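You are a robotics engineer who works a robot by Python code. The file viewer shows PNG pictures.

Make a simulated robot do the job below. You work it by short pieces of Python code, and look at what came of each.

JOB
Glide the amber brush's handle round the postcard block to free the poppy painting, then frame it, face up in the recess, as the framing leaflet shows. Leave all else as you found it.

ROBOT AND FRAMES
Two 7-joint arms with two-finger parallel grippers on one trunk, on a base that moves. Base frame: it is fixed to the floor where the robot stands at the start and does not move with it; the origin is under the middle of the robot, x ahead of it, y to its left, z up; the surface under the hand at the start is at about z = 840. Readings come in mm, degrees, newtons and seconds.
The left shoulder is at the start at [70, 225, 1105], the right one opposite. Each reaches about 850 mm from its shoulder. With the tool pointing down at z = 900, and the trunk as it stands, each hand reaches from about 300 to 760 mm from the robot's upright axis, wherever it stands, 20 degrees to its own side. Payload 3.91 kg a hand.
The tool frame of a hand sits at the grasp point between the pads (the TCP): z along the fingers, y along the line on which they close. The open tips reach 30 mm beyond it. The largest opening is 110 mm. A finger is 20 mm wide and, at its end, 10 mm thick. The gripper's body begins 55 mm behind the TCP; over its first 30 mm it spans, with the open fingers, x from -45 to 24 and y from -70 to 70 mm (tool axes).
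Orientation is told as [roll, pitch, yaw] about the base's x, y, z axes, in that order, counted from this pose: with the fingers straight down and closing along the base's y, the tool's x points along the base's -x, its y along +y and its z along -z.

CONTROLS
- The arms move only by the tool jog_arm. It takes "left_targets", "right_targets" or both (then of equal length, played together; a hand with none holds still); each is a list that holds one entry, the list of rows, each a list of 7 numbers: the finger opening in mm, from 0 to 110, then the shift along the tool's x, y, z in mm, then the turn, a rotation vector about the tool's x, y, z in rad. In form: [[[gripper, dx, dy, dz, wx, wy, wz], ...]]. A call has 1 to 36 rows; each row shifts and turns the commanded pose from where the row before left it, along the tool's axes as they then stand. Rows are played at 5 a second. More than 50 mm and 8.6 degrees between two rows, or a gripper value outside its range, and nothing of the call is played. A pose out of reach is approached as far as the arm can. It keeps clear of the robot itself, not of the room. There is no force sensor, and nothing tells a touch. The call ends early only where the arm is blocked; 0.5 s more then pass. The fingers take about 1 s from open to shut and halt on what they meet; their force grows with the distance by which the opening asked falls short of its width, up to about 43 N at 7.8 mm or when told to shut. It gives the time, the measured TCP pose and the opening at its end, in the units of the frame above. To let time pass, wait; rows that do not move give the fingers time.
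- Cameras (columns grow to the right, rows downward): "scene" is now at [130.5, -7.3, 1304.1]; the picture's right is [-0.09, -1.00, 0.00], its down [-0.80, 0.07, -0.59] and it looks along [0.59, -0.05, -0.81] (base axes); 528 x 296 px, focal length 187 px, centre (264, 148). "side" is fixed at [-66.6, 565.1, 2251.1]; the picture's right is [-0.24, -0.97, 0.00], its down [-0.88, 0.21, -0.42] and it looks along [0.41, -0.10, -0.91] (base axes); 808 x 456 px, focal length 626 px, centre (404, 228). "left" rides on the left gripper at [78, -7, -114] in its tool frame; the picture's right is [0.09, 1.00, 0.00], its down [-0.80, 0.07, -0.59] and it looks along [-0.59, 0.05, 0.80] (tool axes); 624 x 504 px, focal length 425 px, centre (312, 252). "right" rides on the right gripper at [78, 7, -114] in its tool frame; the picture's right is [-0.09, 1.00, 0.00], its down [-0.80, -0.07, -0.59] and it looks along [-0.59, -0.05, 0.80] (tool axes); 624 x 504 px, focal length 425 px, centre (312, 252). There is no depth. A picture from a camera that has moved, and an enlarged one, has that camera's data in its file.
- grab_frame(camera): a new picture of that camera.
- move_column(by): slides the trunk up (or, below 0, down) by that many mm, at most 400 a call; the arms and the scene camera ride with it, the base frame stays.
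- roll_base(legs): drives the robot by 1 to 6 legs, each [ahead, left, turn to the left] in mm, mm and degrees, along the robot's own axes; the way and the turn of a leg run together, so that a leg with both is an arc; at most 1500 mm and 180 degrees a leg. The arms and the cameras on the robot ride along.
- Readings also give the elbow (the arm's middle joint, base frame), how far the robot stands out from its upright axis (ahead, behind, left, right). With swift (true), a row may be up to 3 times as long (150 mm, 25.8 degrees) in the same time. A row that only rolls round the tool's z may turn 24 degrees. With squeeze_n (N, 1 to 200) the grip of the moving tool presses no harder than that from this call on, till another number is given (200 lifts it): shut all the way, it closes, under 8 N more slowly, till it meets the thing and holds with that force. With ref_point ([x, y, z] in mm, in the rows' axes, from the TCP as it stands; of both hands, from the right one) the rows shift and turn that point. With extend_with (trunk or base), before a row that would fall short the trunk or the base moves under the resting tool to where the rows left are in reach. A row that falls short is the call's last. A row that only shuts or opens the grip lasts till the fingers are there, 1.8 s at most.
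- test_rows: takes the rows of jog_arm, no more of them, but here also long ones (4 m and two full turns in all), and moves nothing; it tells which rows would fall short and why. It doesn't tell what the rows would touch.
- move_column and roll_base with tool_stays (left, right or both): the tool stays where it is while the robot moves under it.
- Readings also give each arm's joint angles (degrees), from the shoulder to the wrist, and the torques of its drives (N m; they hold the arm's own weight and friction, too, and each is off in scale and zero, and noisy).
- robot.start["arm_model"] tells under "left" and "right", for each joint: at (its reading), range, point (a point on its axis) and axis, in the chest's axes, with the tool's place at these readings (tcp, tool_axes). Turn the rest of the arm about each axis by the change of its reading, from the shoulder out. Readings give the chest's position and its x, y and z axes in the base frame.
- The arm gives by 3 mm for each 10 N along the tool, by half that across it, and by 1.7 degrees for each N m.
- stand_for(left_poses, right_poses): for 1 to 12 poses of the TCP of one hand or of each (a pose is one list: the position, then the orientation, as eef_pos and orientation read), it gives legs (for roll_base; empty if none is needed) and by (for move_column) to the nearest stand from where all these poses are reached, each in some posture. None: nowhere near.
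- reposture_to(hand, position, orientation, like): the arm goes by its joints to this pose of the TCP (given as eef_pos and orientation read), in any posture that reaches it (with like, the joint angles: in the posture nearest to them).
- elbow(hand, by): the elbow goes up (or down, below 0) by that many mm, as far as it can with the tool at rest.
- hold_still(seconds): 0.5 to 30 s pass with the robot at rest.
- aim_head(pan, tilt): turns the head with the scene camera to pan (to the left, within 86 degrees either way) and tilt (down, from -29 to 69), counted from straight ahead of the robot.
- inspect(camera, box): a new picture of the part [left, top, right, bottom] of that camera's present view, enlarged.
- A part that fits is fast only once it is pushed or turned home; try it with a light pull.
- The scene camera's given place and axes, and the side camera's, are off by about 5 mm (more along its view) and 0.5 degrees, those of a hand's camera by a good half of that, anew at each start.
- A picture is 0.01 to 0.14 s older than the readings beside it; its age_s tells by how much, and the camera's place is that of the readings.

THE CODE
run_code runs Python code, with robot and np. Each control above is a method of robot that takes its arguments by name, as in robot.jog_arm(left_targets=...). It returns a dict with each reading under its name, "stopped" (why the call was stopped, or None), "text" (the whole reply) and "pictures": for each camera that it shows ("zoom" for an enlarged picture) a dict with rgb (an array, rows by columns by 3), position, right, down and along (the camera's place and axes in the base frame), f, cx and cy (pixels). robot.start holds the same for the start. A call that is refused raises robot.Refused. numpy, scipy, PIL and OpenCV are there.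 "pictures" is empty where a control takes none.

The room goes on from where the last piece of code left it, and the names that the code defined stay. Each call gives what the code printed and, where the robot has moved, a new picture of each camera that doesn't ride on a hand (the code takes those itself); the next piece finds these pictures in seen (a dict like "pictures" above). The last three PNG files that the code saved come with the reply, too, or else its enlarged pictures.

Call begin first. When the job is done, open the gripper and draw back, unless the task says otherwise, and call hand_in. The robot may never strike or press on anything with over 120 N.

Request:
begin()

```text
The code runs in /workdir/runs/start0.
time: 0.0
left_eef_pos: [488.3, 153.2, 1082.3]
left_orientation: [0.0, 0.0, 0.0]
left_opening: 110.2
left_joint angles: [144.9, 23.2, -124.9, 90.4, -83.7, 48.5, 144.0]
left_joint torques: [16.15, -0.57, 5.9, -6.5, -0.02, 0.09, -0.08]
left_elbow: [243.0, 327.2, 1329.5]
right_eef_pos: [413.4, -163.3, 1030.8]
right_orientation: [0.0, 0.2, 0.0]
right_opening: 110.1
right_joint angles: [141.4, 38.8, -114.7, 114.4, -83.8, 39.0, 159.1]
right_joint torques: [12.07, -0.64, 6.9, -5.07, 0.06, 0.0, 0.0]
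right_elbow: [231.1, -399.8, 1289.3]
trunk travel left (down, up): [-600.0, 340.0]
robot x, y, heading: [4.3, -1.2, 0.2]
stands out: [540.0, 265.0, 407.0, 473.0]
chest position: [4.9, -1.0, 1104.0]
chest axes: [[1.0, 0.0, -0.0038], [0.0, 1.0, 0.0003], [0.0038, -0.0003, 1.0]]
head pan, tilt: [-5.3, 53.4]
at 0 s; pictures: scene, side
```

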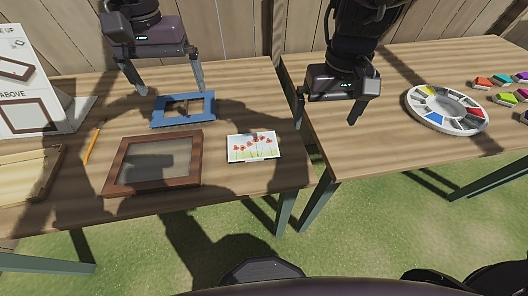

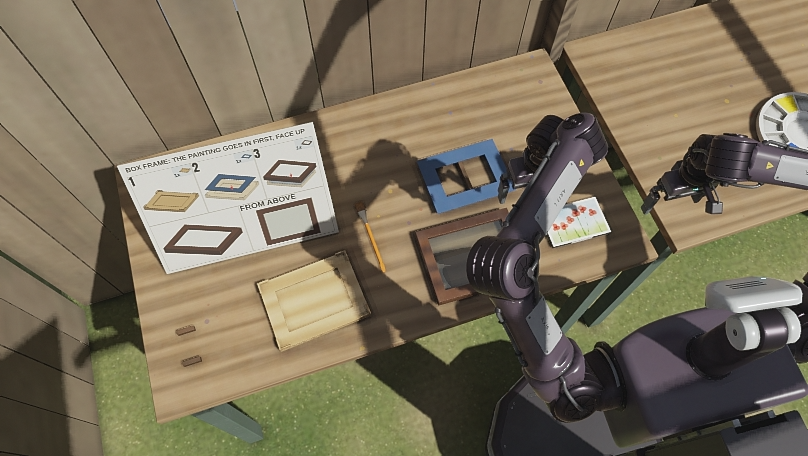

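```python
from PIL import Image
import json
def sv(p,name,scale=1):
    im=Image.fromarray(np.asarray(p['rgb']).astype(np.uint8))
    if scale!=1: im=im.resize((int(im.width*scale),int(im.height*scale)),Image.LANCZOS)
    im.save(name)
r=robot.inspect(camera='side',box=[110,110,350,285]); print(r['text']); sv(r['pictures']['zoom'],'a.png')
r=robot.inspect(camera='side',box=[160,230,400,385]); sv(r['pictures']['zoom'],'b.png')
r=robot.inspect(camera='scene',box=[210,115,300,180]); sv(r['pictures']['zoom'],'c.png')
print(robot.start.keys()); print(robot.start['arm_model'])
```

```text
2.61 times; it has an f, cx and cy of its own
dict_keys(['stopped', 'text', 'time', 'left_eef_pos', 'left_orientation', 'left_opening', 'left_joint angles', 'left_joint torques', 'left_elbow', 'right_eef_pos', 'right_orientation', 'right_opening', 'right_joint angles', 'right_joint torques', 'right_elbow', 'trunk travel left (down, up)', 'robot x, y, heading', 'stands out', 'chest position', 'chest axes', 'head pan, tilt', 'pictures', 'arm_model'])
{'left': {'at': [144.86, 23.21, -124.94, 90.37, -83.75, 48.54, 143.96], 'range': [[-66.0, 170.0], [-23.0, 147.0], [-147.0, 147.0], [2.0, 144.0], [-84.0, 84.0], [-115.0, 115.0], [-172.0, 172.0]], 'point': [[65.8, 155.3, 0.4], [65.8, 225.3, 0.4], [113.1, 260.8, 68.2], [236.7, 328.5, 225.2], [432.9, 120.9, 221.0], [478.7, 153.9, 171.7], [479.0, 153.9, 116.7]], 'axis': [[0.0, -1.0, 0.0003], [-0.82, 0.0001, 0.5724], [-0.5261, -0.3944, -0.7535], [0.5429, 0.5262, -0.6545], [-0.5302, -0.3895, -0.7531], [-0.5882, 0.8087, -0.0042], [-0.0069, 0.0002, 1.0]], 'slides': [False, False, False, False, False, False, False], 'tcp': [480.0, 153.9, -18.3], 'tool_axes': [[-1.0, 0.0002, -0.0069], [0.0002, 1.0, -0.0002], [0.0069, -0.0002, -1.0]]}, 'right': {'at': [141.37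, 38.75, -114.66, 114.4, -83.75, 38.96, 159.1], 'range': [[-66.0, 170.0], [-23.0, 147.0], [-147.0, 147.0], [2.0, 144.0], [-84.0, 84.0], [-115.0, 115.0], [-172.0, 172.0]], 'point': [[65.8, -154.7, 0.5], [65.8, -224.7, 0.5], [109.4, -281.0, 55.5], [224.7, -398.3, 187.6], [358.7, -146.2, 176.7], [403.1, -163.1, 118.7], [403.5, -163.1, 63.7]], 'axis': [[0.0, -1.0, 0.0003], [0.7836, -0.0002, -0.6213], [0.4845, -0.6258, 0.6113], [-0.5499, 0.3256, 0.7692], [0.7223, -0.2771, 0.6337], [0.3571, 0.9341, 0.0015], [0.0064, -0.0009, -1.0]], 'slides': [False, False, False, False, False, False, False], 'tcp': [404.4, -163.2, -71.3], 'tool_axes': [[-1.0, 0.0004, -0.0064], [0.0004, 1.0, -0.0009], [0.0064, -0.0009, -1.0]]}}
at 0 s; pictures: a.png, b.png, c.png
```

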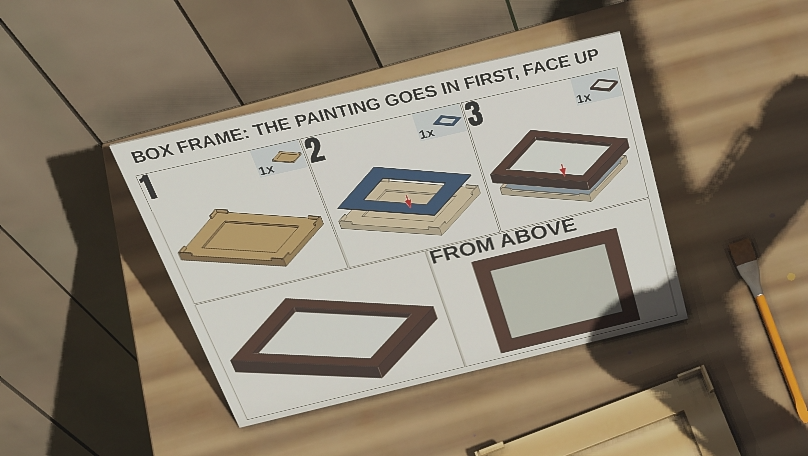

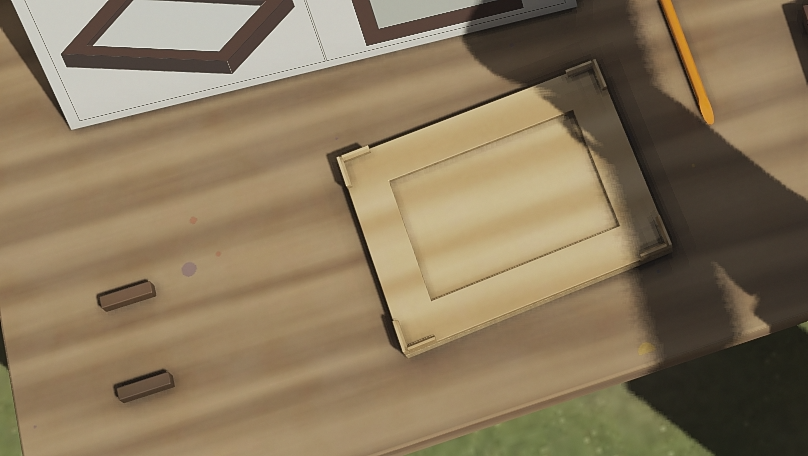

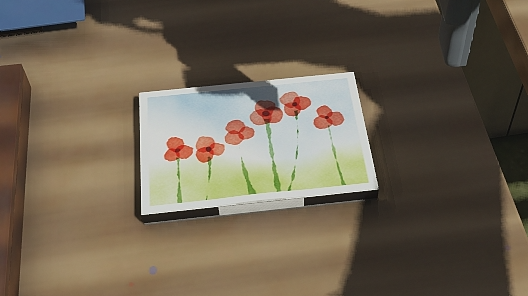

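```python
r=robot.grab_frame(camera='left'); print(r['text']); sv(r['pictures']['left'],'a.png'); print({k:v for k,v in r['pictures']['left'].items() if k!='rgb'})
r=robot.grab_frame(camera='right'); sv(r['pictures']['right'],'b.png')
r=robot.inspect(camera='side',box=[340,120,540,310]); sv(r['pictures']['zoom'],'c.png')
```

```text
taken
{'position': array([ 410.4,  147.6, 1196.7]), 'right': array([-8.790e-02,  9.961e-01,  3.000e-04]), 'down': array([0.8012, 0.0705, 0.5943]), 'along': array([ 0.592 ,  0.0525, -0.8043]), 'f': 424.6, 'cx': 312.0, 'cy': 252.0, 'age_s': 0.023}
at 0 s; pictures: a.png, b.png, c.png
```

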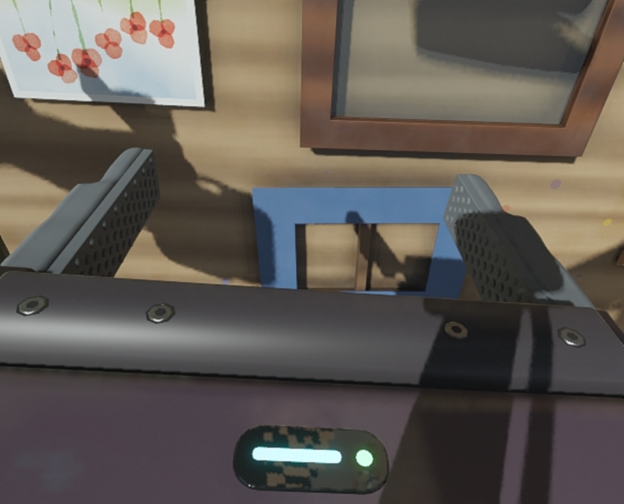

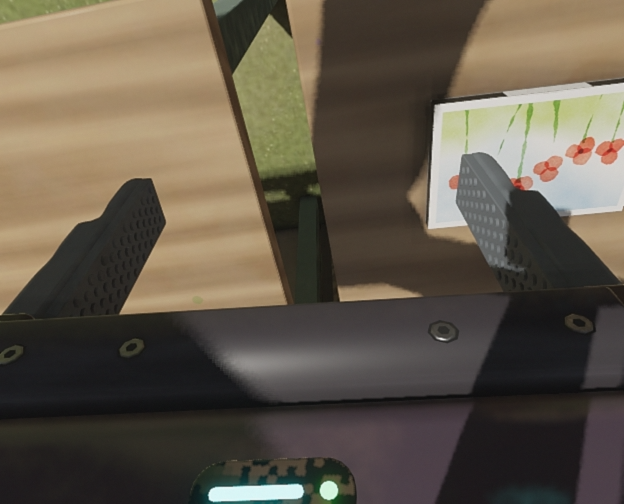

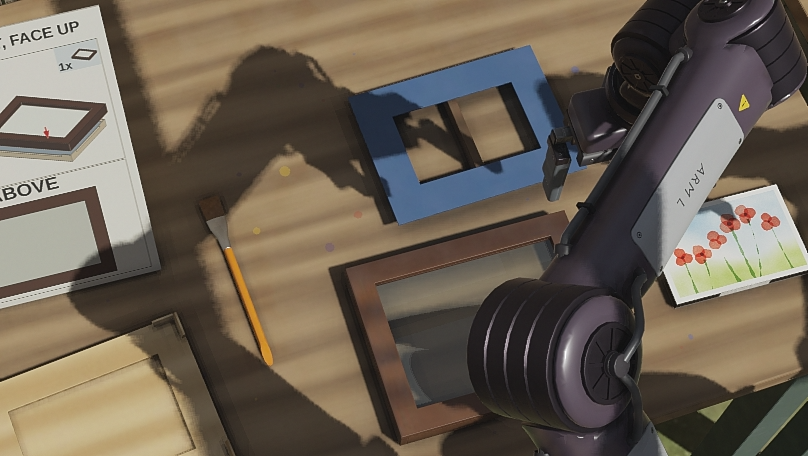

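```python
from scipy.spatial.transform import Rotation as Rot
import cv2
R0=np.diag([-1.,1,-1])
def o2R(o): return Rot.from_euler('xyz',o,degrees=True).as_matrix()@R0
def R2o(R): return Rot.from_matrix(R@R0.T).as_euler('xyz',degrees=True)
def ray(p,u,v):
    d=np.array(p['along'])+np.array(p['right'])*(u-p['cx'])/p['f']+np.array(p['down'])*(v-p['cy'])/p['f']
    return np.array(p['position'],float),d/np.linalg.norm(d)
def px2w(p,u,v,z):
    o,d=ray(p,u,v); return o+d*(z-o[2])/d[2]
def w2px(p,X):
    d=np.array(X,float)-np.array(p['position']); a=d@np.array(p['along'])
    return np.array([p['cx']+p['f']*(d@np.array(p['right']))/a,p['cy']+p['f']*(d@np.array(p['down']))/a])
def tri(obs):
    A=np.zeros((3,3));b=np.zeros(3);rs=[]
    for p,u,v in obs:
        o,d=ray(p,u,v);M=np.eye(3)-np.outer(d,d);A+=M;b+=M@o;rs.append((o,M))
    X=np.linalg.solve(A,b)
    return X,[round(float(np.linalg.norm(M@(X-o))),2) for o,M in rs]
np.set_printoptions(precision=2,suppress=True,linewidth=160)
S=robot.start['pictures']['side'];C=robot.start['pictures']['scene']
for n,(u,v) in dict(brush_tip=(383,271),brush_hair=(361,205),base1=(256,283),base2=(345,250),base3=(372,314),base4=(281,350),mat1=(417,160),mat2=(495,139),mat4=(437,214),fr1=(415,231),fr2=(506,208),fr4=(438,304),bl1=(595,196),bl2=(611,232),bl3=(554,247),sl1=(185,330),sl2=(191,360),tab1=(156,420),tab2=(656,257),tab3=(543,50)).items():
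    print(n,px2w(S,u,v,840))
for n,(u,v) in dict(b1=(226,135),b2=(275,131),b3=(280,156),b4=(228,163),brush_tip=(84,165),hair=(101,122),fr4=(100,197),fr3=(202,183),fr2=(203,129),fr1=(122,137)).items():
    print(n,px2w(C,u,v,840))
```

```text
brush_tip [466.49 487.27 840.  ]
brush_hair [652.9  501.57 840.  ]
base1 [508.36 788.25 840.  ]
base2 [541.78 565.19 840.  ]
base3 [368.19 536.08 840.  ]
base4 [334.33 755.64 840.  ]
mat1 [747.05 332.05 840.  ]
mat2 [760.7  115.07 840.  ]
mat4 [583.11 321.78 840.  ]
fr1 [550.76 386.76 840.  ]
fr2 [558.26 148.68 840.  ]
fr4 [355.27 380.19 840.  ]
bl1 [537.31 -81.3  840.  ]
bl2 [433.44 -83.54 840.  ]
bl3 [428.61  66.88 840.  ]
sl1 [432.94 963.54 840.  ]
sl2 [359.83 956.92 840.  ]
tab1 [ 246.27 1043.7   840.  ]
tab2 [ 345. -165.  840.]
tab3 [1014.76 -106.53  840.  ]
b1 [534.19  79.32 840.  ]
b2 [536.78 -81.17 840.  ]
b3 [436.85 -83.49 840.  ]
b4 [426.41  70.52 840.  ]
brush_tip [457.63 484.11 840.  ]
hair [632.15 507.76 840.  ]
fr4 [353.11 397.23 840.  ]
fr3 [368.99 139.19 840.  ]
fr2 [567.5  156.26 840.  ]
fr1 [556.33 412.29 840.  ]
at 0 s; pictures: none, as the robot has not moved
```

```python
def zoom(cam,box,name=None):
    r=robot.inspect(camera=cam,box=[int(b) for b in box]); p=r['pictures']['zoom']
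    if name: sv(p,name)
    return p
z1=zoom('right',[420,60,624,240],'a.png')
z2=zoom('scene',[50,110,138,175],'b.png')
z3=zoom('side',[330,195,465,280],'c.png')
```

```text
at 0 s; pictures: a.png, b.png, c.png
```

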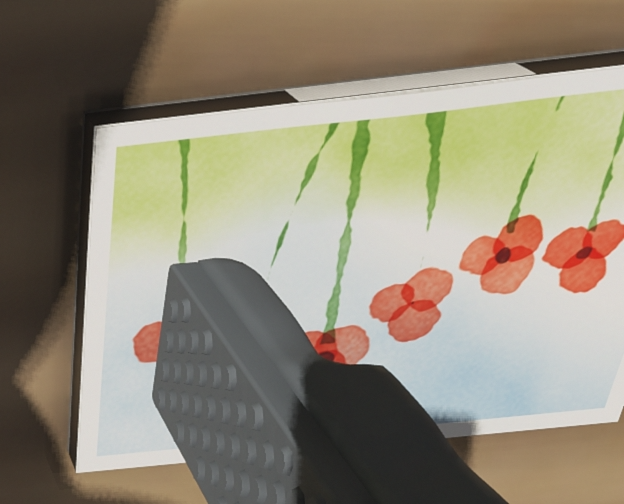

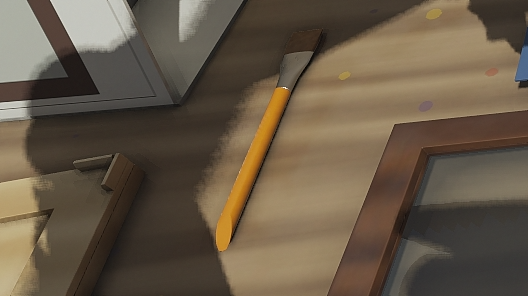

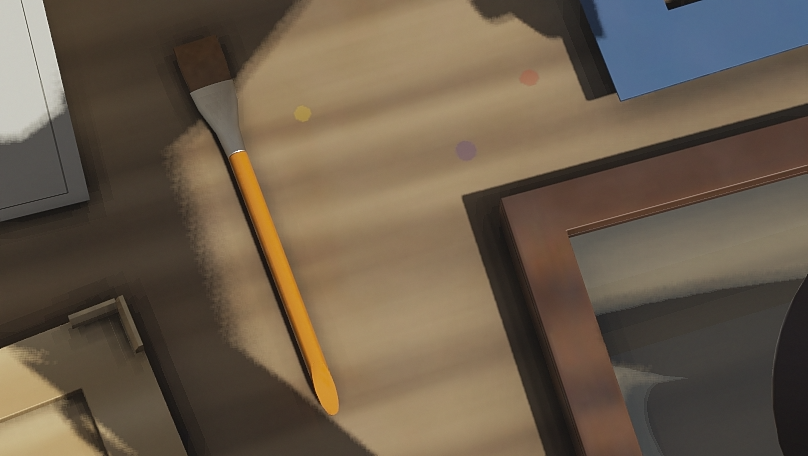

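```python
last=dict(robot.start)
def upd(r):
    global last
    for k,v in r.items():
        if k not in('pictures','text'): last[k]=v
    return r
def pose(h): return np.array(last[h+'_eef_pos'],float),o2R(last[h+'_orientation'])
grip={'left':110.,'right':110.}
def mkrows(p,R,wps,g,step=40,ang=8):
    rows=[]
    for w in wps:
        p1=np.array(w[0],float);R1=w[1] if w[1] is not None else R
        if np.shape(R1)==(3,): R1=o2R(R1)
        g1=w[2] if len(w)>2 and w[2] is not None else g
        st=w[3] if len(w)>3 else step
        rv=Rot.from_matrix(R.T@R1).as_rotvec()
        n=max(1,int(np.ceil(np.linalg.norm(p1-p)/st-1e-6)),int(np.ceil(np.degrees(np.linalg.norm(rv))/ang-1e-6)))
        dR=Rot.from_rotvec(rv/n).as_matrix();dp=(p1-p)/n
        for i in range(n):
            rows.append([float(g1)]+[float(x) for x in R.T@dp]+[float(x) for x in rv/n]);R=R@dR
        p=p1;R=R1;g=g1
    return rows,p,R,g
def st(h):
    print(h,'t',last['time'],'pos',last[h+'_eef_pos'],'ori',last[h+'_orientation'],'open',last[h+'_opening'],'q',last[h+'_joint angles'],'stopped',last.get('stopped'))
def go(h,wps,step=40,ang=8,quiet=False,**kw):
    p,R=pose(h)
    rows,p1,R1,g=mkrows(p,R,wps,grip[h],step,ang)
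    for i in range(0,len(rows),36):
        r=upd(robot.jog_arm(**{h+'_targets':[rows[i:i+36]]},**kw))
        grip[h]=rows[min(i+36,len(rows))-1][0]
        if r['stopped']: print('STOPPED',r['stopped']);break
    if not quiet: st(h)
    return r
def test(h,wps,step=40,ang=8):
    p,R=pose(h)
    rows,_,_,_=mkrows(p,R,wps,grip[h],step,ang)
    if len(rows)>36: rows,_,_,_=mkrows(p,R,wps,grip[h],1000,170)
    r=robot.test_rows(**{h+'_targets':[rows]});print(r['text']);return r
def snap(cam,name=None):
    p=robot.grab_frame(camera=cam)['pictures'][cam]
    if name: sv(p,name)
    return p
test('left',[([520,430,1050],[0,0,0])])
test('left',[([520,430,1050],[0,0,0]),([520,480,960],[0,15,0])])
test('left',[([520,430,1050],[0,0,-90])])
test('left',[([520,430,1050],[0,0,90])])
```

```text
left hand would fall short: row 6, 7, 8 (row 6: joint 3, 5 at its end (1 is at the shoulder); short by 11.0 mm and 0.0 degrees; another posture of the arm reaches the last pose; with extend_with the robot looks for a place from which the rows are in reach)
left hand would fall short: row 6, 7, 8, 9, 10, 11 (row 6: joint 3, 5 at its end (1 is at the shoulder); short by 11.0 mm and 0.0 degrees; another posture of the arm reaches the last pose; with extend_with the robot looks for a place from which the rows are in reach)
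left hand would fall short: row 9, 10, 11, 12 (row 9: joint 3, 5 at its end (1 is at the shoulder); short by 13.0 mm and 4.0 degrees; another posture of the arm reaches the last pose; with extend_with the robot looks for a place from which the rows are in reach)
left hand would fall short: row 7, 8, 9, 10, 11, 12 (row 7: joint 5, 7 at its end (1 is at the shoulder); short by 7.0 mm and 2.0 degrees; another posture of the arm reaches the last pose; with extend_with the robot looks for a place from which the rows are in reach)
at 0 s; pictures: scene, side
```

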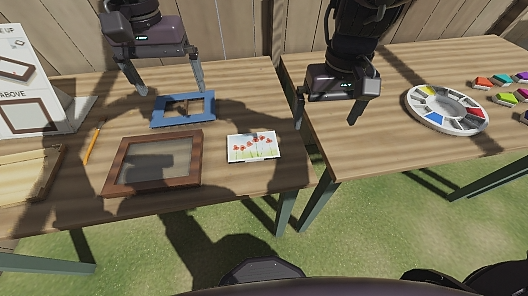

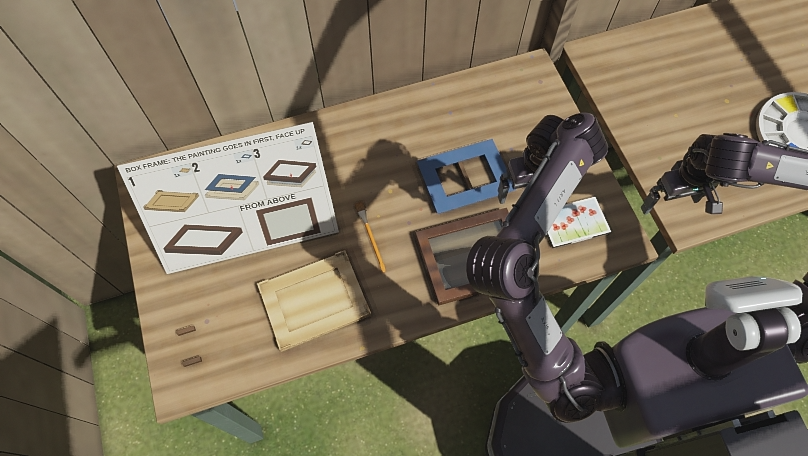

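```python
from scipy.optimize import least_squares
AM=robot.start['arm_model']
def rodr(a,t):
    K=np.array([[0,-a[2],a[1]],[a[2],0,-a[0]],[-a[1],a[0],0]]);return np.eye(3)+np.sin(t)*K+(1-np.cos(t))*K@K
MD={h:dict(at=np.array(AM[h]['at']),rng=np.array(AM[h]['range']),pt=np.array(AM[h]['point']),ax=np.array([np.array(a)/np.linalg.norm(a) for a in AM[h]['axis']]),tcp=np.array(AM[h]['tcp']),TR=np.array(AM[h]['tool_axes']).T) for h in('left','right')}
def chest(): return np.array(last['chest position'],float),np.array(last['chest axes']).T
def fk(h,q,ch=None):
    m=MD[h];R=np.eye(3);t=np.zeros(3);pts=[];axs=[]
    cp,cR=ch if ch is not None else chest()
    for i in range(7):
        pts.append(cp+cR@(R@m['pt'][i]+t));axs.append(cR@R@m['ax'][i])
        Ri=rodr(m['ax'][i],np.radians(q[i]-m['at'][i]));ti=m['pt'][i]-Ri@m['pt'][i]
        t=R@ti+t;R=R@Ri
    return cp+cR@(R@m['tcp']+t),cR@R@m['TR'],np.array(pts),np.array(axs)
def ik(h,p,R,q0,ch=None,iters=60,center=0.05):
    m=MD[h];lo,hi=m['rng'][:,0]+1,m['rng'][:,1]-1;q=np.clip(np.array(q0,float),lo,hi);mid=(lo+hi)/2;half=(hi-lo)/2
    for it in range(iters):
        P,Rr,pts,axs=fk(h,q,ch)
        e=np.r_[(p-P),300*Rot.from_matrix(R@Rr.T).as_rotvec()]
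        J=np.vstack([np.cross(axs,P-pts).T,300*axs.T])
        free=np.ones(7,bool)
        for k in range(3):
            Jf=J*free
            Jp=Jf.T@np.linalg.inv(Jf@Jf.T+25*np.eye(6))
            z=-center*((q-mid)/half)**5*free*(it<iters-8)*3
            dq=np.degrees(Jp@e+(np.eye(7)-Jp@Jf)@z)*free
            bad=((q<=lo+1e-6)&(dq<0))|((q>=hi-1e-6)&(dq>0))
            if not bad.any():break
            free&=~bad
        s=np.abs(dq).max()
        if s>15:dq*=15/s
        q=np.clip(q+dq,lo,hi)
        if s<0.02: break
    P,Rr,pts,_=fk(h,q,ch)
    err=np.linalg.norm(np.r_[(p-P),300*Rot.from_matrix(R@Rr.T).as_rotvec()])
    return q,err,pts
def margin(h,q):
    m=MD[h];return np.minimum(q-m['rng'][:,0],m['rng'][:,1]-q).min()
rng=np.random.default_rng(0)
def iks(h,p,R,n=14,ch=None,show=True):
    if np.shape(R)==(3,):R=o2R(R)
    m=MD[h];out=[]
    for i in range(n):
        q0=rng.uniform(m['rng'][:,0],m['rng'][:,1])
        q,e,pts=ik(h,np.array(p,float),R,q0,ch)
        if e<2 and not any(np.abs(q-o[0]).max()<25 for o in out): out.append((q,margin(h,q),pts[3]))
    out.sort(key=lambda o:-o[1])
    if show:
        for q,mg,el in out: print('  ',q.round(0),'margin',round(mg),'elbow',el.round(0))
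    return out
print(fk('left',last['left_joint angles'])[:2])
for yaw in (0,90,-90,180):
    print('yaw',yaw); iks('left',[550,490,900],[0,0,yaw])
cp,cR=chest()
for yaw in (0,90,-90,180):
    print('up200 yaw',yaw); iks('left',[550,490,900],[0,0,yaw],ch=(cp+[0,0,200],cR))
```

```text
(array([ 484.89,  152.56, 1084.23]), array([[-1.,  0.,  0.],
       [ 0.,  1.,  0.],
       [-0.,  0., -1.]]))
yaw 0
   [-50. 140.  16.  67. -58.  44. 110.] margin 7 elbow [ 264.  411. 1239.]
   [ 110.    6.  114.   59.   78.   30. -154.] margin 6 elbow [ 352.  276. 1197.]
yaw 90
   [116.   8. 124.  64.  67.  39. -72.] margin 17 elbow [ 341.  283. 1223.]
   [ 122.   46. -145.   61.  -74.   34. -171.] margin 1 elbow [ 264.  431. 1207.]
yaw -90
   [116.   8. 125.  64.  66.  40. 107.] margin 18 elbow [ 340.  284. 1224.]
   [-50. 141.  15.  67. -56.  45.  21.] margin 6 elbow [ 264.  410. 1241.]
   [ 115.   49. -129.   56.  -83.   24.    3.] margin 1 elbow [ 264.  441. 1182.]
yaw 180
   [115.   8. 123.  63.  68.  39.  19.] margin 16 elbow [ 342.  282. 1220.]
   [-49. 142.  13.  68. -54.  46. -67.] margin 5 elbow [ 264.  407. 1244.]
   [ 115.   49. -129.   56.  -83.   24.  -87.] margin 1 elbow [ 264.  441. 1182.]
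up200 yaw 0
   [ 34.  18.  31.  57. -37. -96.   2.] margin 19 elbow [ 242.  328. 1080.]
   [ 32.  16.  22.  61.  10. -96. -37.] margin 19 elbow [ 236.  315. 1070.]
   [ 76.  47. -97.  41. -72.   6.  85.] margin 12 elbow [ 283.  430. 1250.]
up200 yaw 90
   [ 36.  16.  16.  55.  43. -95.  25.] margin 20 elbow [ 254.  314. 1083.]
   [ 82.  10. 112.  42.  70.   9. -56.] margin 14 elbow [ 359.  296. 1256.]
   [  91.   45. -132.   50.  -56.   26. -167.] margin 5 elbow [ 294.  426. 1294.]
   [ 65.  45. -64.  34. -80. -16. 164.] margin 4 elbow [ 277.  425. 1218.]
   [ 55.  41. -31.  31. -83. -42. 153.] margin 1 elbow [ 271.  415. 1187.]
up200 yaw -90
   [  32.   16.   22.   61.   10.  -96. -127.] margin 19 elbow [ 237.  315. 1070.]
   [ 85.  11. 119.  45.  66.  15. 120.] margin 18 elbow [ 360.  299. 1268.]
   [ 77.  47. -99.  41. -71.   8.  -4.] margin 13 elbow [ 284.  430. 1253.]
   [ 67.  46. -69.  35. -79. -12. -15.] margin 5 elbow [ 278.  426. 1223.]
   [ 53.  13.  27.  35.  79. -76. 165.] margin 5 elbow [ 312.  300. 1142.]
up200 yaw 180
   [ 35.  16.  16.  57.  38. -96. 120.] margin 19 elbow [ 250.  314. 1080.]
   [ 85.  11. 120.  45.  65.  17.  29.] margin 19 elbow [ 360.  299. 1270.]
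   [ 74.  47. -89.  39. -74.   2. -98.] margin 10 elbow [ 282.  429. 1242.]
   [ 74.   9.  91.  36.  78. -10.  46.] margin 6 elbow [ 352.  293. 1225.]
at 0 s; pictures: none, as the robot has not moved
```

```python
r=upd(robot.move_column(by=250)); print(r['text'])
for h,p in (('left',[480,330,1100]),('left',[520,490,950]),('left',[480,0,900]),('right',[400,-200,1100]),('right',[480,0,900])):
    print(h,p); iks(h,p,[0,0,0],n=20)
```

```text
time: 3.6
left_eef_pos: [489.3, 153.9, 1331.5]
left_orientation: [0.0, 0.1, 0.0]
left_opening: 110.2
left_joint angles: [145.0, 23.3, -125.0, 90.4, -84.0, 48.7, 143.7]
left_joint torques: [16.54, -0.97, 5.48, -6.71, -0.12, 0.2, -0.13]
left_elbow: [237.9, 329.3, 1579.3]
right_eef_pos: [413.3, -164.0, 1278.6]
right_orientation: [0.0, 0.2, 0.0]
right_opening: 110.1
right_joint angles: [141.7, 38.7, -114.7, 114.4, -83.8, 39.3, 159.0]
right_joint torques: [12.61, -0.4, 6.83, -5.47, -0.06, 0.06, -0.1]
right_elbow: [229.1, -397.0, 1539.9]
trunk travel left (down, up): [-850.0, 90.0]
robot x, y, heading: [4.3, -1.2, 0.2]
stands out: [541.0, 265.0, 407.0, 473.0]
chest position: [4.6, -0.5, 1351.7]
chest axes: [[1.0, 0.0, -0.004], [0.0, 1.0, 0.0001], [0.004, -0.0001, 1.0]]
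head pan, tilt: [-5.3, 53.4]
left [480, 330, 1100]
   [-46. 134.  29. 102. -59.  23. 136.] margin 13 elbow [ 237.  436. 1487.]
   [ 112.   58. -117.   98.  -80.   10.  128.] margin 4 elbow [ 234.  471. 1408.]
   [ 123.  -22.  132.  103.   56.   24. -167.] margin 1 elbow [ 315.  126. 1496.]
left [520, 490, 950]
   [  26.   15.   23.   70.   16. -100.  -43.] margin 15 elbow [ 212.  311. 1101.]
   [  29.   17.   14.   64.   48. -100.  -69.] margin 15 elbow [ 227.  319. 1113.]
   [  75.    3.   94.   51.   78.   -9. -144.] margin 6 elbow [ 359.  262. 1275.]
left [480, 0, 900]
   [ 19.  -9. -38.  74.  48. -97.  -9.] margin 14 elbow [ 183.  166. 1079.]
   [ 66.   7. -90.  65. -76. -20. 145.] margin 8 elbow [ 345.  244. 1230.]
right [400, -200, 1100]
   [-49. 138.  44. 124. -60.  15. 163.] margin 9 elbow [ 256. -416. 1492.]
   [ 113.   50. -114.  122.  -77.    9.  159.] margin 7 elbow [ 263. -445. 1423.]
right [480, 0, 900]
   [ 15.  -9. -25.  79. -10. -96.  37.] margin 14 elbow [ 165. -172. 1071.]
   [ 19.  -9. -37.  75.  44. -97.  -6.] margin 14 elbow [ 180. -168. 1078.]
   [ 18. -11. -17.  75. -44. -97.  63.] margin 12 elbow [ 178. -163. 1078.]
   [ 66.   7. -89.  64. -77. -20. 145.] margin 7 elbow [ 344. -244. 1229.]
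at 4 s; pictures: scene, side
```

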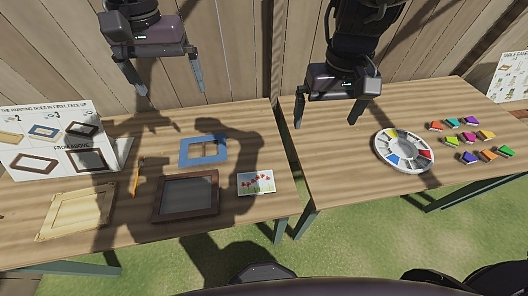

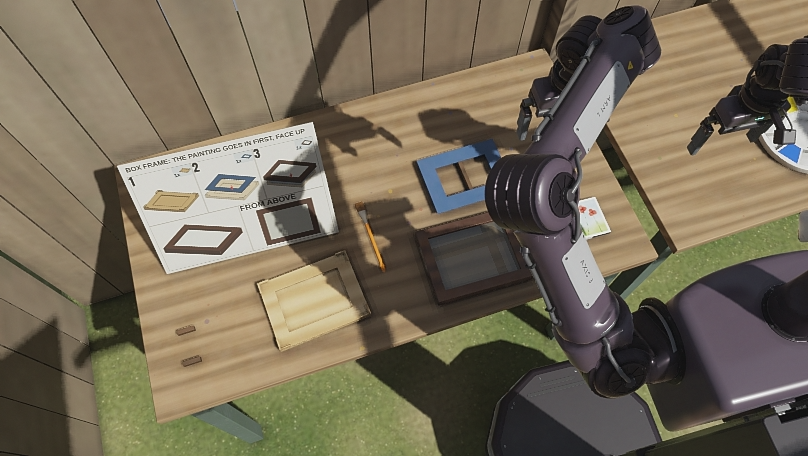

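```python
o=iks('left',[470,260,1000],[0,0,0],n=30)
q,e,_=ik('left',np.array([470,260,1000.]),o2R([0,0,0]),[15,10,0,90,0,-105,0]);print(q,e)
q2,e2,_=ik('right',np.array([440,-240,1000.]),o2R([0,0,0]),[15,10,0,90,0,-105,0]);print(q2,e2)
if e<2:
    try:
        r=upd(robot.reposture_to(hand='left',position=[470,260,1000],orientation=[0,0,0],like=[float(x) for x in q]));st('left')
    except robot.Refused as ex: print(ex)
if e2<2:
    try:
        r=upd(robot.reposture_to(hand='right',position=[440,-240,1000],orientation=[0,0,0],like=[float(x) for x in q2]));st('right')
    except robot.Refused as ex: print(ex)
```

```text
[  89.   52. -105.   98.  -75.   -3.  136.] margin 9 elbow [ 270.  449. 1342.]
   [-65. 141.  36. 102. -50.  12. 148.] margin 1 elbow [ 294.  406. 1440.]
[   8.03    3.04    2.26  106.06    6.6  -114.     -8.7 ] 3.3932328977006745
[   1.67    3.08   -0.84  112.83    7.6  -114.     -6.2 ] 7.775953763276029
at 4 s; pictures: none, as the robot has not moved
```

```python
def repo(h,p,o,q0):
    q,e,_=ik(h,np.array(p,float),o2R(o),q0);print('ik',q,e)
    if e>2: print('no ik');return
    try:
        r=upd(robot.reposture_to(hand=h,position=[float(x) for x in p],orientation=[float(x) for x in o],like=[float(x) for x in q]));st(h)
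    except robot.Refused as ex: print('refused',ex)
repo('left',[500,280,1000],[0,-12,0],[15,10,0,90,0,-105,0])
repo('right',[480,-240,1000],[0,-12,0],[15,10,0,90,0,-105,0])
```

```text
ik [   7.19    2.06    5.07  106.85   11.49 -102.47  -16.11] 5.70703203191698e-06
refused it found no way there; nothing moved
ik [   3.14    3.28   -2.07  111.63   13.16 -102.97  -10.28] 6.559509936886088e-06
refused it found no way there; nothing moved
at 4 s; pictures: scene, side
```

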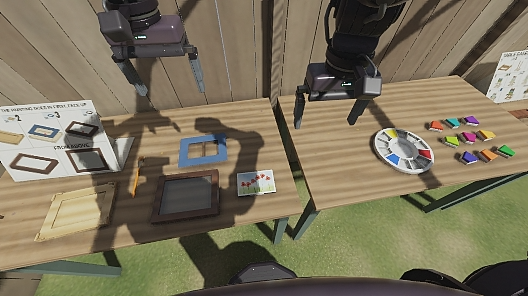

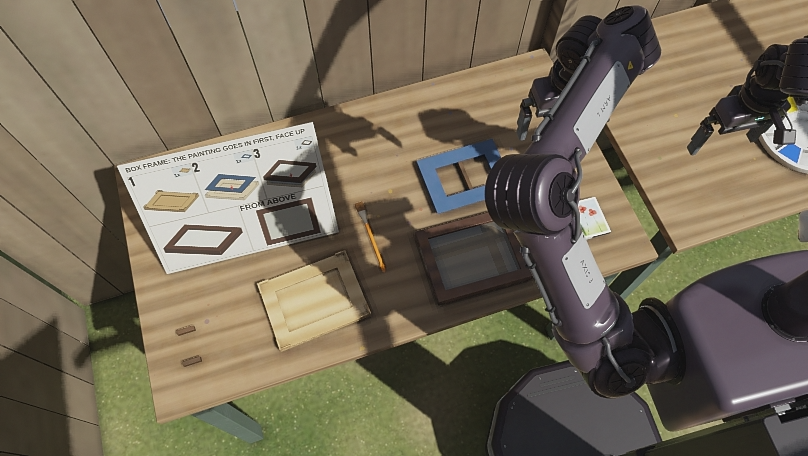

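```python
def jpath(h,qs,n=8):
    for a,b in zip(qs[:-1],qs[1:]):
        for t in np.linspace(0,1,n+1):
            q=np.array(a)*(1-t)+np.array(b)*t;P,R,pts,_=fk(h,q)
            print(round(t,2),q.round(0),'tcp',P.round(0),'zaxis',R[:,2],'elbow',pts[3].round(0),'wrist',pts[5].round(0))
jpath('left',[last['left_joint angles'],[7,2,5,107,11,-102,-16]])
jpath('right',[last['right_joint angles'],[3,3,-2,111,13,-103,-10]])
```

```text
0.0 [ 145.   23. -125.   90.  -84.   49.  144.] tcp [ 484.  154. 1332.] zaxis [ 0.  0. -1.] elbow [ 242.  328. 1576.] wrist [ 483.  154. 1522.]
0.12 [ 128.   21. -109.   92.  -72.   30.  124.] tcp [ 510.   35. 1267.] zaxis [ 0.14 -0.15 -0.98] elbow [ 302.  313. 1523.] wrist [ 484.   63. 1453.]
0.25 [110.  18. -92.  95. -60.  11. 104.] tcp [ 502.  -99. 1251.] zaxis [ 0.23 -0.48 -0.85] elbow [ 344.  298. 1453.] wrist [ 459.   -7. 1412.]
0.38 [ 93.  15. -76.  97. -48.  -8.  84.] tcp [ 492. -195. 1299.] zaxis [ 0.31 -0.78 -0.54] elbow [ 364.  285. 1373.] wrist [ 434.  -46. 1403.]
0.5 [ 76.  13. -60.  99. -36. -27.  64.] tcp [ 525. -206. 1373.] zaxis [ 0.5  -0.84 -0.2 ] elbow [ 361.  274. 1290.] wrist [ 430.  -46. 1410.]
0.62 [ 59.  10. -44. 101. -25. -45.  44.] tcp [ 601. -124. 1395.] zaxis [ 0.78 -0.62 -0.07] elbow [ 333.  263. 1210.] wrist [ 453.   -6. 1408.]
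0.75 [ 42.   7. -28. 103. -13. -64.  24.] tcp [ 661.   19. 1316.] zaxis [ 0.92 -0.26 -0.29] elbow [ 282.  254. 1140.] wrist [ 486.   70. 1370.]
0.88 [ 24.   5. -11. 105.  -1. -83.   4.] tcp [ 635.  170. 1158.] zaxis [ 0.71  0.   -0.7 ] elbow [ 211.  245. 1087.] wrist [ 499.  170. 1291.]
1.0 [   7.    2.    5.  107.   11. -102.  -16.] tcp [ 501.  279. 1000.] zaxis [ 0.21  0.   -0.98] elbow [ 127.  237. 1057.] wrist [ 460.  279. 1185.]
0.0 [ 142.   39. -115.  114.  -84.   39.  159.] tcp [ 408. -164. 1280.] zaxis [ 0. -0. -1.] elbow [ 229. -399. 1539.] wrist [ 408. -164. 1471.]
0.12 [ 124.   34. -101.  114.  -72.   22.  138.] tcp [ 442.  -51. 1247.] zaxis [ 0.17  0.22 -0.96] elbow [ 286. -378. 1495.] wrist [ 409.  -93. 1430.]
0.25 [107.  30. -87. 114. -60.   4. 117.] tcp [ 445.   70. 1254.] zaxis [ 0.26  0.55 -0.79] elbow [ 328. -357. 1432.] wrist [ 396.  -35. 1405.]
0.38 [ 90.  25. -72. 113. -48. -14.  96.] tcp [ 449.  154. 1309.] zaxis [ 0.34  0.81 -0.47] elbow [ 350. -336. 1356.] wrist [ 384.    0. 1399.]
0.5 [ 72.  21. -58. 113. -35. -32.  74.] tcp [ 488.  165. 1376.] zaxis [ 0.53  0.83 -0.15] elbow [ 346. -316. 1275.] wrist [ 387.    6. 1403.]
0.62 [ 55.  16. -44. 112. -23. -50.  53.] tcp [ 563.   95. 1390.] zaxis [ 0.8   0.6  -0.04] elbow [ 318. -297. 1196.] wrist [ 411.  -19. 1398.]
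0.75 [ 38.  12. -30. 112. -11. -67.  32.] tcp [ 622.  -25. 1310.] zaxis [ 0.93  0.26 -0.28] elbow [ 265. -277. 1128.] wrist [ 446.  -74. 1363.]
0.88 [ 20.   7. -16. 111.   1. -85.  11.] tcp [ 602. -150. 1154.] zaxis [ 0.71  0.   -0.7 ] elbow [ 192. -259. 1079.] wrist [ 466. -151. 1287.]
1.0 [   3.    3.   -2.  111.   13. -103.  -10.] tcp [ 478. -239.  995.] zaxis [ 0.19  0.   -0.98] elbow [ 106. -240. 1054.] wrist [ 442. -239. 1181.]
at 4 s; pictures: none, as the robot has not moved
```

```python
pathR=[last['right_joint angles'],[115,52,-95,100,-65,10,120],[80,55,-58,95,-40,-30,75],[40,35,-25,100,-15,-70,30],[5,10,-2,108,5,-103,-5]]
pathL=[last['left_joint angles'],[115,48,-100,90,-65,15,110],[80,52,-58,90,-40,-30,65],[40,33,-25,98,-15,-70,25],[7,8,3,105,5,-102,-10]]
jpath('right',pathR,2);jpath('left',pathL,2)
```

```text
0.0 [ 142.   39. -115.  114.  -84.   39.  159.] tcp [ 408. -164. 1280.] zaxis [ 0. -0. -1.] elbow [ 229. -399. 1539.] wrist [ 408. -164. 1471.]
0.5 [ 128.   45. -105.  107.  -74.   25.  140.] tcp [ 492. -138. 1281.] zaxis [ 0.22  0.25 -0.94] elbow [ 250. -425. 1487.] wrist [ 451. -185. 1460.]
1.0 [115.  52. -95. 100. -65.  10. 120.] tcp [ 582. -160. 1290.] zaxis [ 0.47  0.38 -0.8 ] elbow [ 253. -449. 1435.] wrist [ 493. -232. 1442.]
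0.0 [115.  52. -95. 100. -65.  10. 120.] tcp [ 582. -160. 1290.] zaxis [ 0.47  0.38 -0.8 ] elbow [ 253. -449. 1435.] wrist [ 493. -232. 1442.]
0.5 [ 98.  54. -76.  98. -52. -10.  98.] tcp [ 657. -163. 1335.] zaxis [ 0.76  0.39 -0.52] elbow [ 262. -455. 1382.] wrist [ 513. -237. 1434.]
1.0 [ 80.  55. -58.  95. -40. -30.  75.] tcp [ 710. -243. 1374.] zaxis [ 0.95  0.15 -0.27] elbow [ 255. -461. 1330.] wrist [ 529. -272. 1425.]
0.0 [ 80.  55. -58.  95. -40. -30.  75.] tcp [ 710. -243. 1374.] zaxis [ 0.95  0.15 -0.27] elbow [ 255. -461. 1330.] wrist [ 529. -272. 1425.]
0.5 [ 60.  45. -42.  98. -28. -50.  52.] tcp [ 718. -230. 1339.] zaxis [ 0.98 -0.02 -0.22] elbow [ 270. -428. 1254.] wrist [ 532. -227. 1380.]
1.0 [ 40.  35. -25. 100. -15. -70.  30.] tcp [ 691. -279. 1248.] zaxis [ 0.87 -0.26 -0.41] elbow [ 245. -390. 1172.] wrist [ 525. -229. 1326.]
0.0 [ 40.  35. -25. 100. -15. -70.  30.] tcp [ 691. -279. 1248.] zaxis [ 0.87 -0.26 -0.41] elbow [ 245. -390. 1172.] wrist [ 525. -229. 1326.]
0.5 [ 22.  22. -14. 104.  -5. -86.  12.] tcp [ 618. -284. 1120.] zaxis [ 0.62 -0.3  -0.73] elbow [ 195. -336. 1102.] wrist [ 501. -228. 1259.]
1.0 [   5.   10.   -2.  108.    5. -103.   -5.] tcp [ 488. -284.  994.] zaxis [ 0.17 -0.15 -0.97] elbow [ 116. -277. 1059.] wrist [ 455. -255. 1179.]
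0.0 [ 145.   23. -125.   90.  -84.   49.  144.] tcp [ 484.  154. 1332.] zaxis [ 0.  0. -1.] elbow [ 242.  328. 1576.] wrist [ 483.  154. 1522.]
0.5 [ 130.   36. -112.   90.  -74.   32.  127.] tcp [ 545.  147. 1292.] zaxis [ 0.17 -0.22 -0.96] elbow [ 270.  385. 1510.] wrist [ 514.  189. 1474.]
1.0 [ 115.   48. -100.   90.  -65.   15.  110.] tcp [ 610.  180. 1270.] zaxis [ 0.41 -0.36 -0.84] elbow [ 267.  435. 1440.] wrist [ 533.  249. 1429.]
0.0 [ 115.   48. -100.   90.  -65.   15.  110.] tcp [ 610.  180. 1270.] zaxis [ 0.41 -0.36 -0.84] elbow [ 267.  435. 1440.] wrist [ 533.  249. 1429.]
0.5 [ 98.  50. -79.  90. -52.  -8.  88.] tcp [ 683.  170. 1315.] zaxis [ 0.73 -0.38 -0.57] elbow [ 276.  442. 1383.] wrist [ 543.  241. 1423.]
1.0 [ 80.  52. -58.  90. -40. -30.  65.] tcp [ 729.  247. 1366.] zaxis [ 0.95 -0.13 -0.29] elbow [ 267.  451. 1328.] wrist [ 549.  272. 1421.]
0.0 [ 80.  52. -58.  90. -40. -30.  65.] tcp [ 729.  247. 1366.] zaxis [ 0.95 -0.13 -0.29] elbow [ 267.  451. 1328.] wrist [ 549.  272. 1421.]
0.5 [ 60.  42. -42.  94. -28. -50.  45.] tcp [ 730.  228. 1325.] zaxis [ 0.97  0.02 -0.25] elbow [ 277.  418. 1250.] wrist [ 546.  224. 1372.]
1.0 [ 40.  33. -25.  98. -15. -70.  25.] tcp [ 697.  271. 1235.] zaxis [ 0.86  0.25 -0.44] elbow [ 249.  381. 1167.] wrist [ 533.  224. 1319.]
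0.0 [ 40.  33. -25.  98. -15. -70.  25.] tcp [ 697.  271. 1235.] zaxis [ 0.86  0.25 -0.44] elbow [ 249.  381. 1167.] wrist [ 533.  224. 1319.]
0.5 [ 24.  20. -11. 102.  -5. -86.   8.] tcp [ 627.  292. 1120.] zaxis [ 0.61  0.28 -0.74] elbow [ 201.  326. 1101.] wrist [ 512.  238. 1261.]
1.0 [   7.    8.    3.  105.    5. -102.  -10.] tcp [500. 306. 993.] zaxis [ 0.17  0.12 -0.98] elbow [ 126.  268. 1060.] wrist [ 466.  282. 1178.]
at 4 s; pictures: none, as the robot has not moved
```

```python
def repoq(h,q):
    P,R,_,_=fk(h,q)
    try:
        r=upd(robot.reposture_to(hand=h,position=[float(x) for x in P],orientation=[float(x) for x in R2o(R)],like=[float(x) for x in q]));st(h);return r['stopped'] is None
    except robot.Refused as ex: print('refused',ex);return False
for h,path in (('right',pathR),('left',pathL)):
    for q in path[1:]:
        if not repoq(h,q): break
```

```text
right t 5.9 pos [582.9, -160.5, 1289.9] ori [10.5, -35.5, 21.3] open 110.1 q [112.1, 52.8, -91.1, 101.0, -66.9, 8.5, 119.6] stopped None
right t 7.5 pos [710.7, -243.7, 1378.7] ori [-50.2, -64.9, 62.2] open 110.1 q [106.3, 58.6, -92.1, 96.9, -32.6, -23.5, 88.4] stopped None
right t 9.6 pos [692.5, -279.0, 1253.8] ori [-46.6, -53.3, 36.1] open 110.1 q [62.9, 49.6, -51.0, 98.6, -44.4, -62.2, 76.7] stopped None
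refused it found no way there; nothing moved
left t 11.9 pos [611.4, 180.8, 1275.1] ori [-8.1, -31.9, -26.5] open 110.2 q [113.5, 48.7, -96.2, 90.6, -67.7, 13.8, 109.4] stopped None
left t 13.8 pos [731.2, 245.4, 1366.5] ori [56.6, -58.0, -68.9] open 110.2 q [83.4, 53.6, -62.5, 91.1, -39.5, -29.0, 67.8] stopped None
left t 15.8 pos [698.0, 271.6, 1234.1] ori [47.3, -49.4, -38.6] open 110.2 q [39.9, 34.2, -25.3, 98.9, -17.2, -69.9, 27.9] stopped None
refused it found no way there; nothing moved
at 16 s; pictures: scene, side
```

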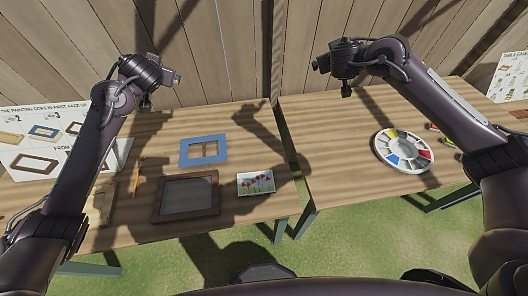

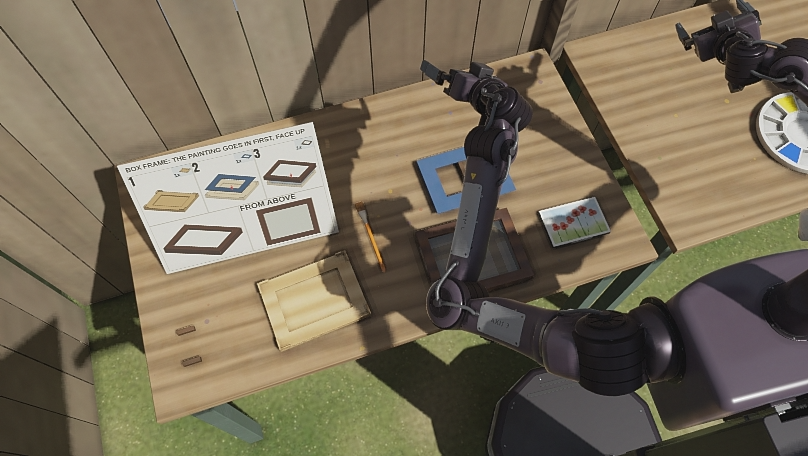

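```python
for o in ([0,-30,0],[0,-12,0],[0,0,90],[0,0,-90]):
    print(o); test('left',[([560,330,1020],o)])
for o in ([0,0,0],[0,0,90],[0,0,-90]):
    print(o); test('left',[([560,330,1020],[0,-30,0]),([550,490,900],o)])
```

```text
[0, -30, 0]
every row is in reach
[0, -12, 0]
every row is in reach
[0, 0, 90]
every row is in reach
[0, 0, -90]
every row is in reach
[0, 0, 0]
every row is in reach
[0, 0, 90]
every row is in reach
[0, 0, -90]
every row is in reach
at 16 s; pictures: scene, side
```

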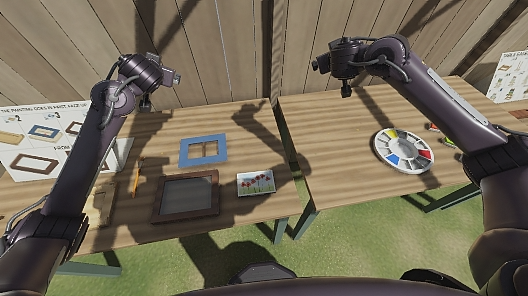

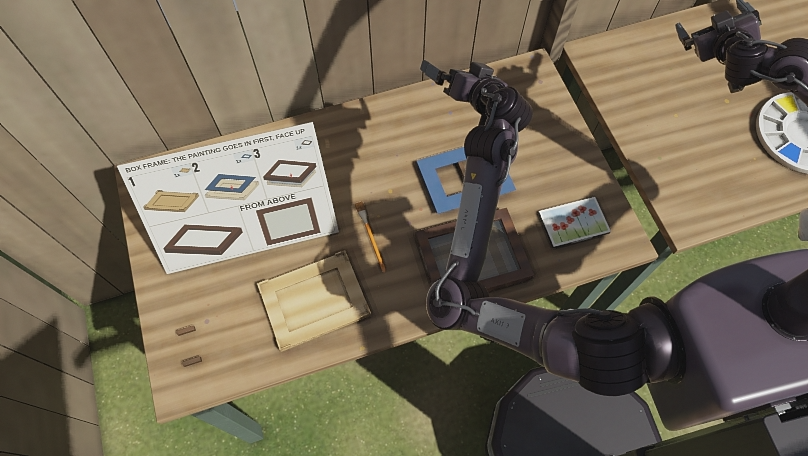

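```python
go('left',[([560,330,1020],[0,-25,0]),([500,470,960],[0,0,0])])
go('right',[([540,-240,1020],[0,-25,0]),([440,-20,950],[0,0,0])])
pl=snap('left','a.png');pr=snap('right','b.png')
```

```text
left t 19.5 pos [500.2, 472.2, 959.4] ori [-0.5, 0.1, 0.1] open 110.2 q [20.4, 11.8, 26.7, 80.1, 5.5, -103.6, -34.3] stopped None
right t 23.7 pos [440.2, -19.3, 949.4] ori [0.2, 0.2, 0.0] open 110.1 q [73.8, 16.1, -95.0, 86.6, -79.3, -14.8, 159.8] stopped None
at 24 s; pictures: scene, side, a.png, b.png
```

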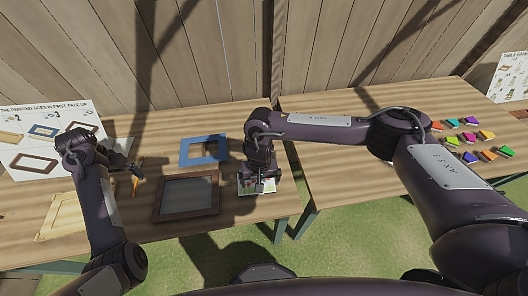

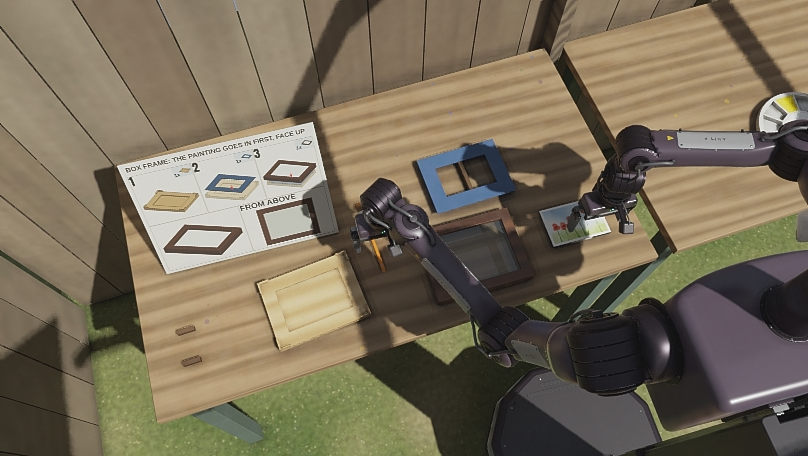

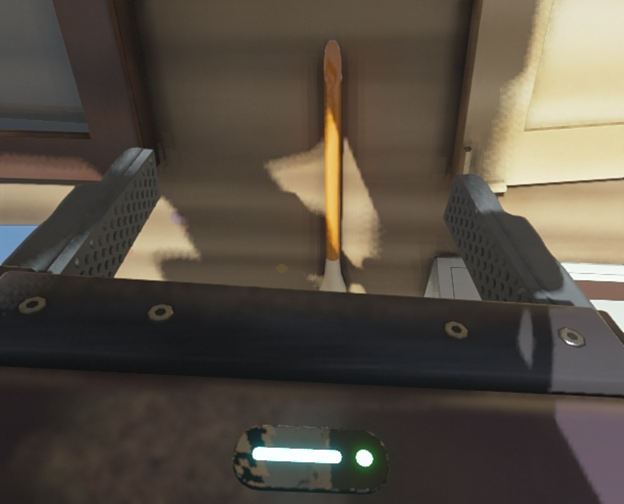

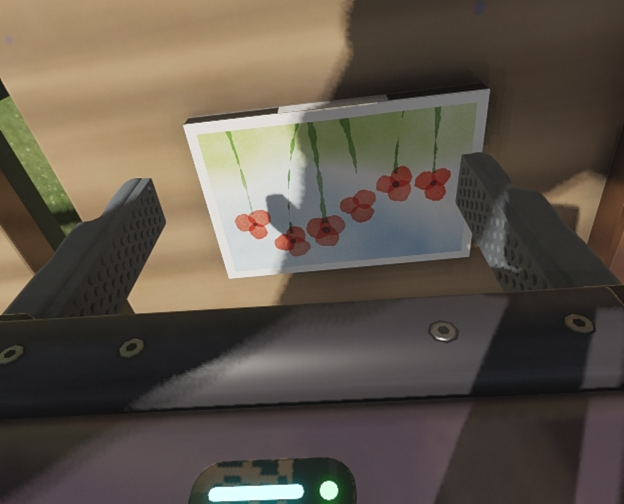

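```python
zl=zoom('left',[270,25,394,125],'a.png')
V={}
V['r1']=pr; V['l1']=pl
test('right',[([400,-10,900],[0,-45,0])])
go('right',[([400,-10,900],[0,-45,0])])
pr=snap('right','b.png');V['r2']=pr
```

```text
every row is in reach
right t 25.6 pos [399.4, -10.7, 899.3] ori [-0.3, -45.2, -0.1] open 110.1 q [63.3, 15.8, -114.9, 103.1, -50.7, -77.1, 164.4] stopped None
at 26 s; pictures: scene, side, a.png, b.png
```

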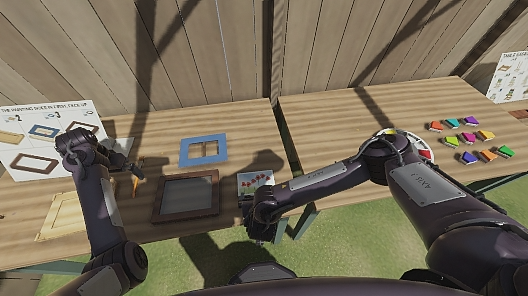

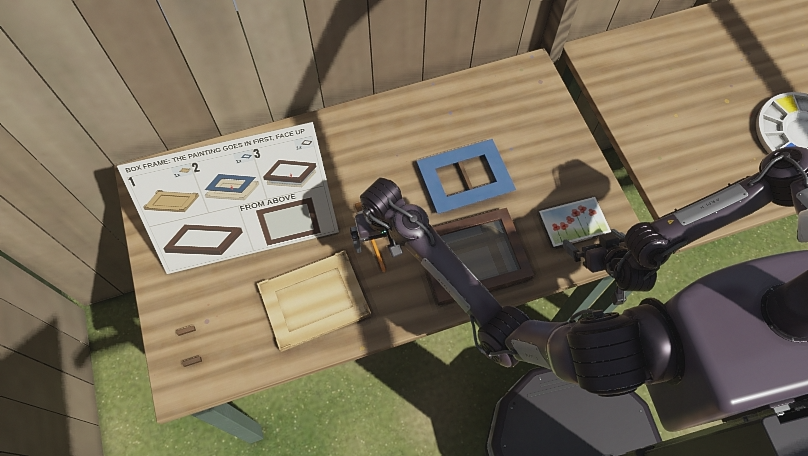

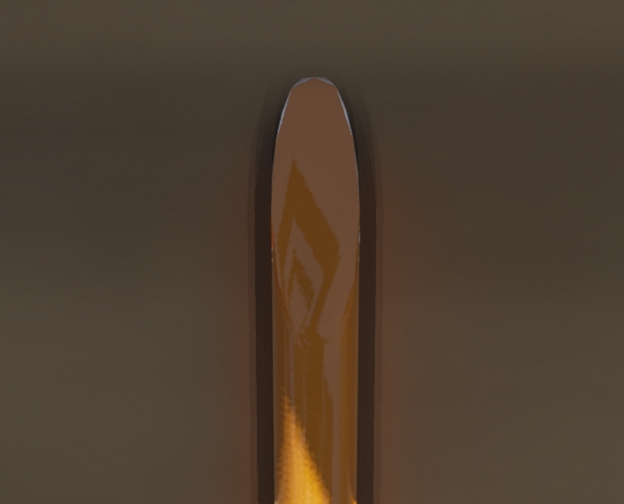

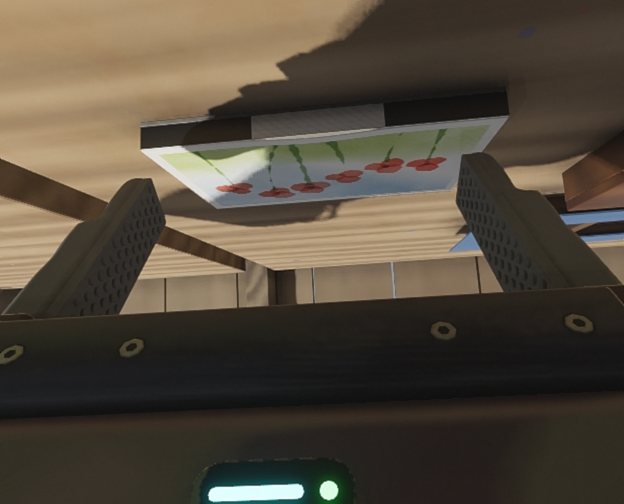

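```python
def sv180(p,name): Image.fromarray(np.asarray(p['rgb']).astype(np.uint8)[::-1,::-1]).save(name)
za=zoom('right',[230,80,334,164],'a.png');zb=zoom('right',[125,95,229,179],'b.png');zc=zoom('right',[425,60,529,144],'c.png')
V['r2a']=za;V['r2b']=zb;V['r2c']=zc
print(za['f'],za['cx'],za['cy'],za['position'],za['rgb'].shape)
```

```text
2547.3 492.0 1032.0 [264.5  -2.8 924.6] (504, 624, 3)
at 26 s; pictures: a.png, b.png, c.png
```

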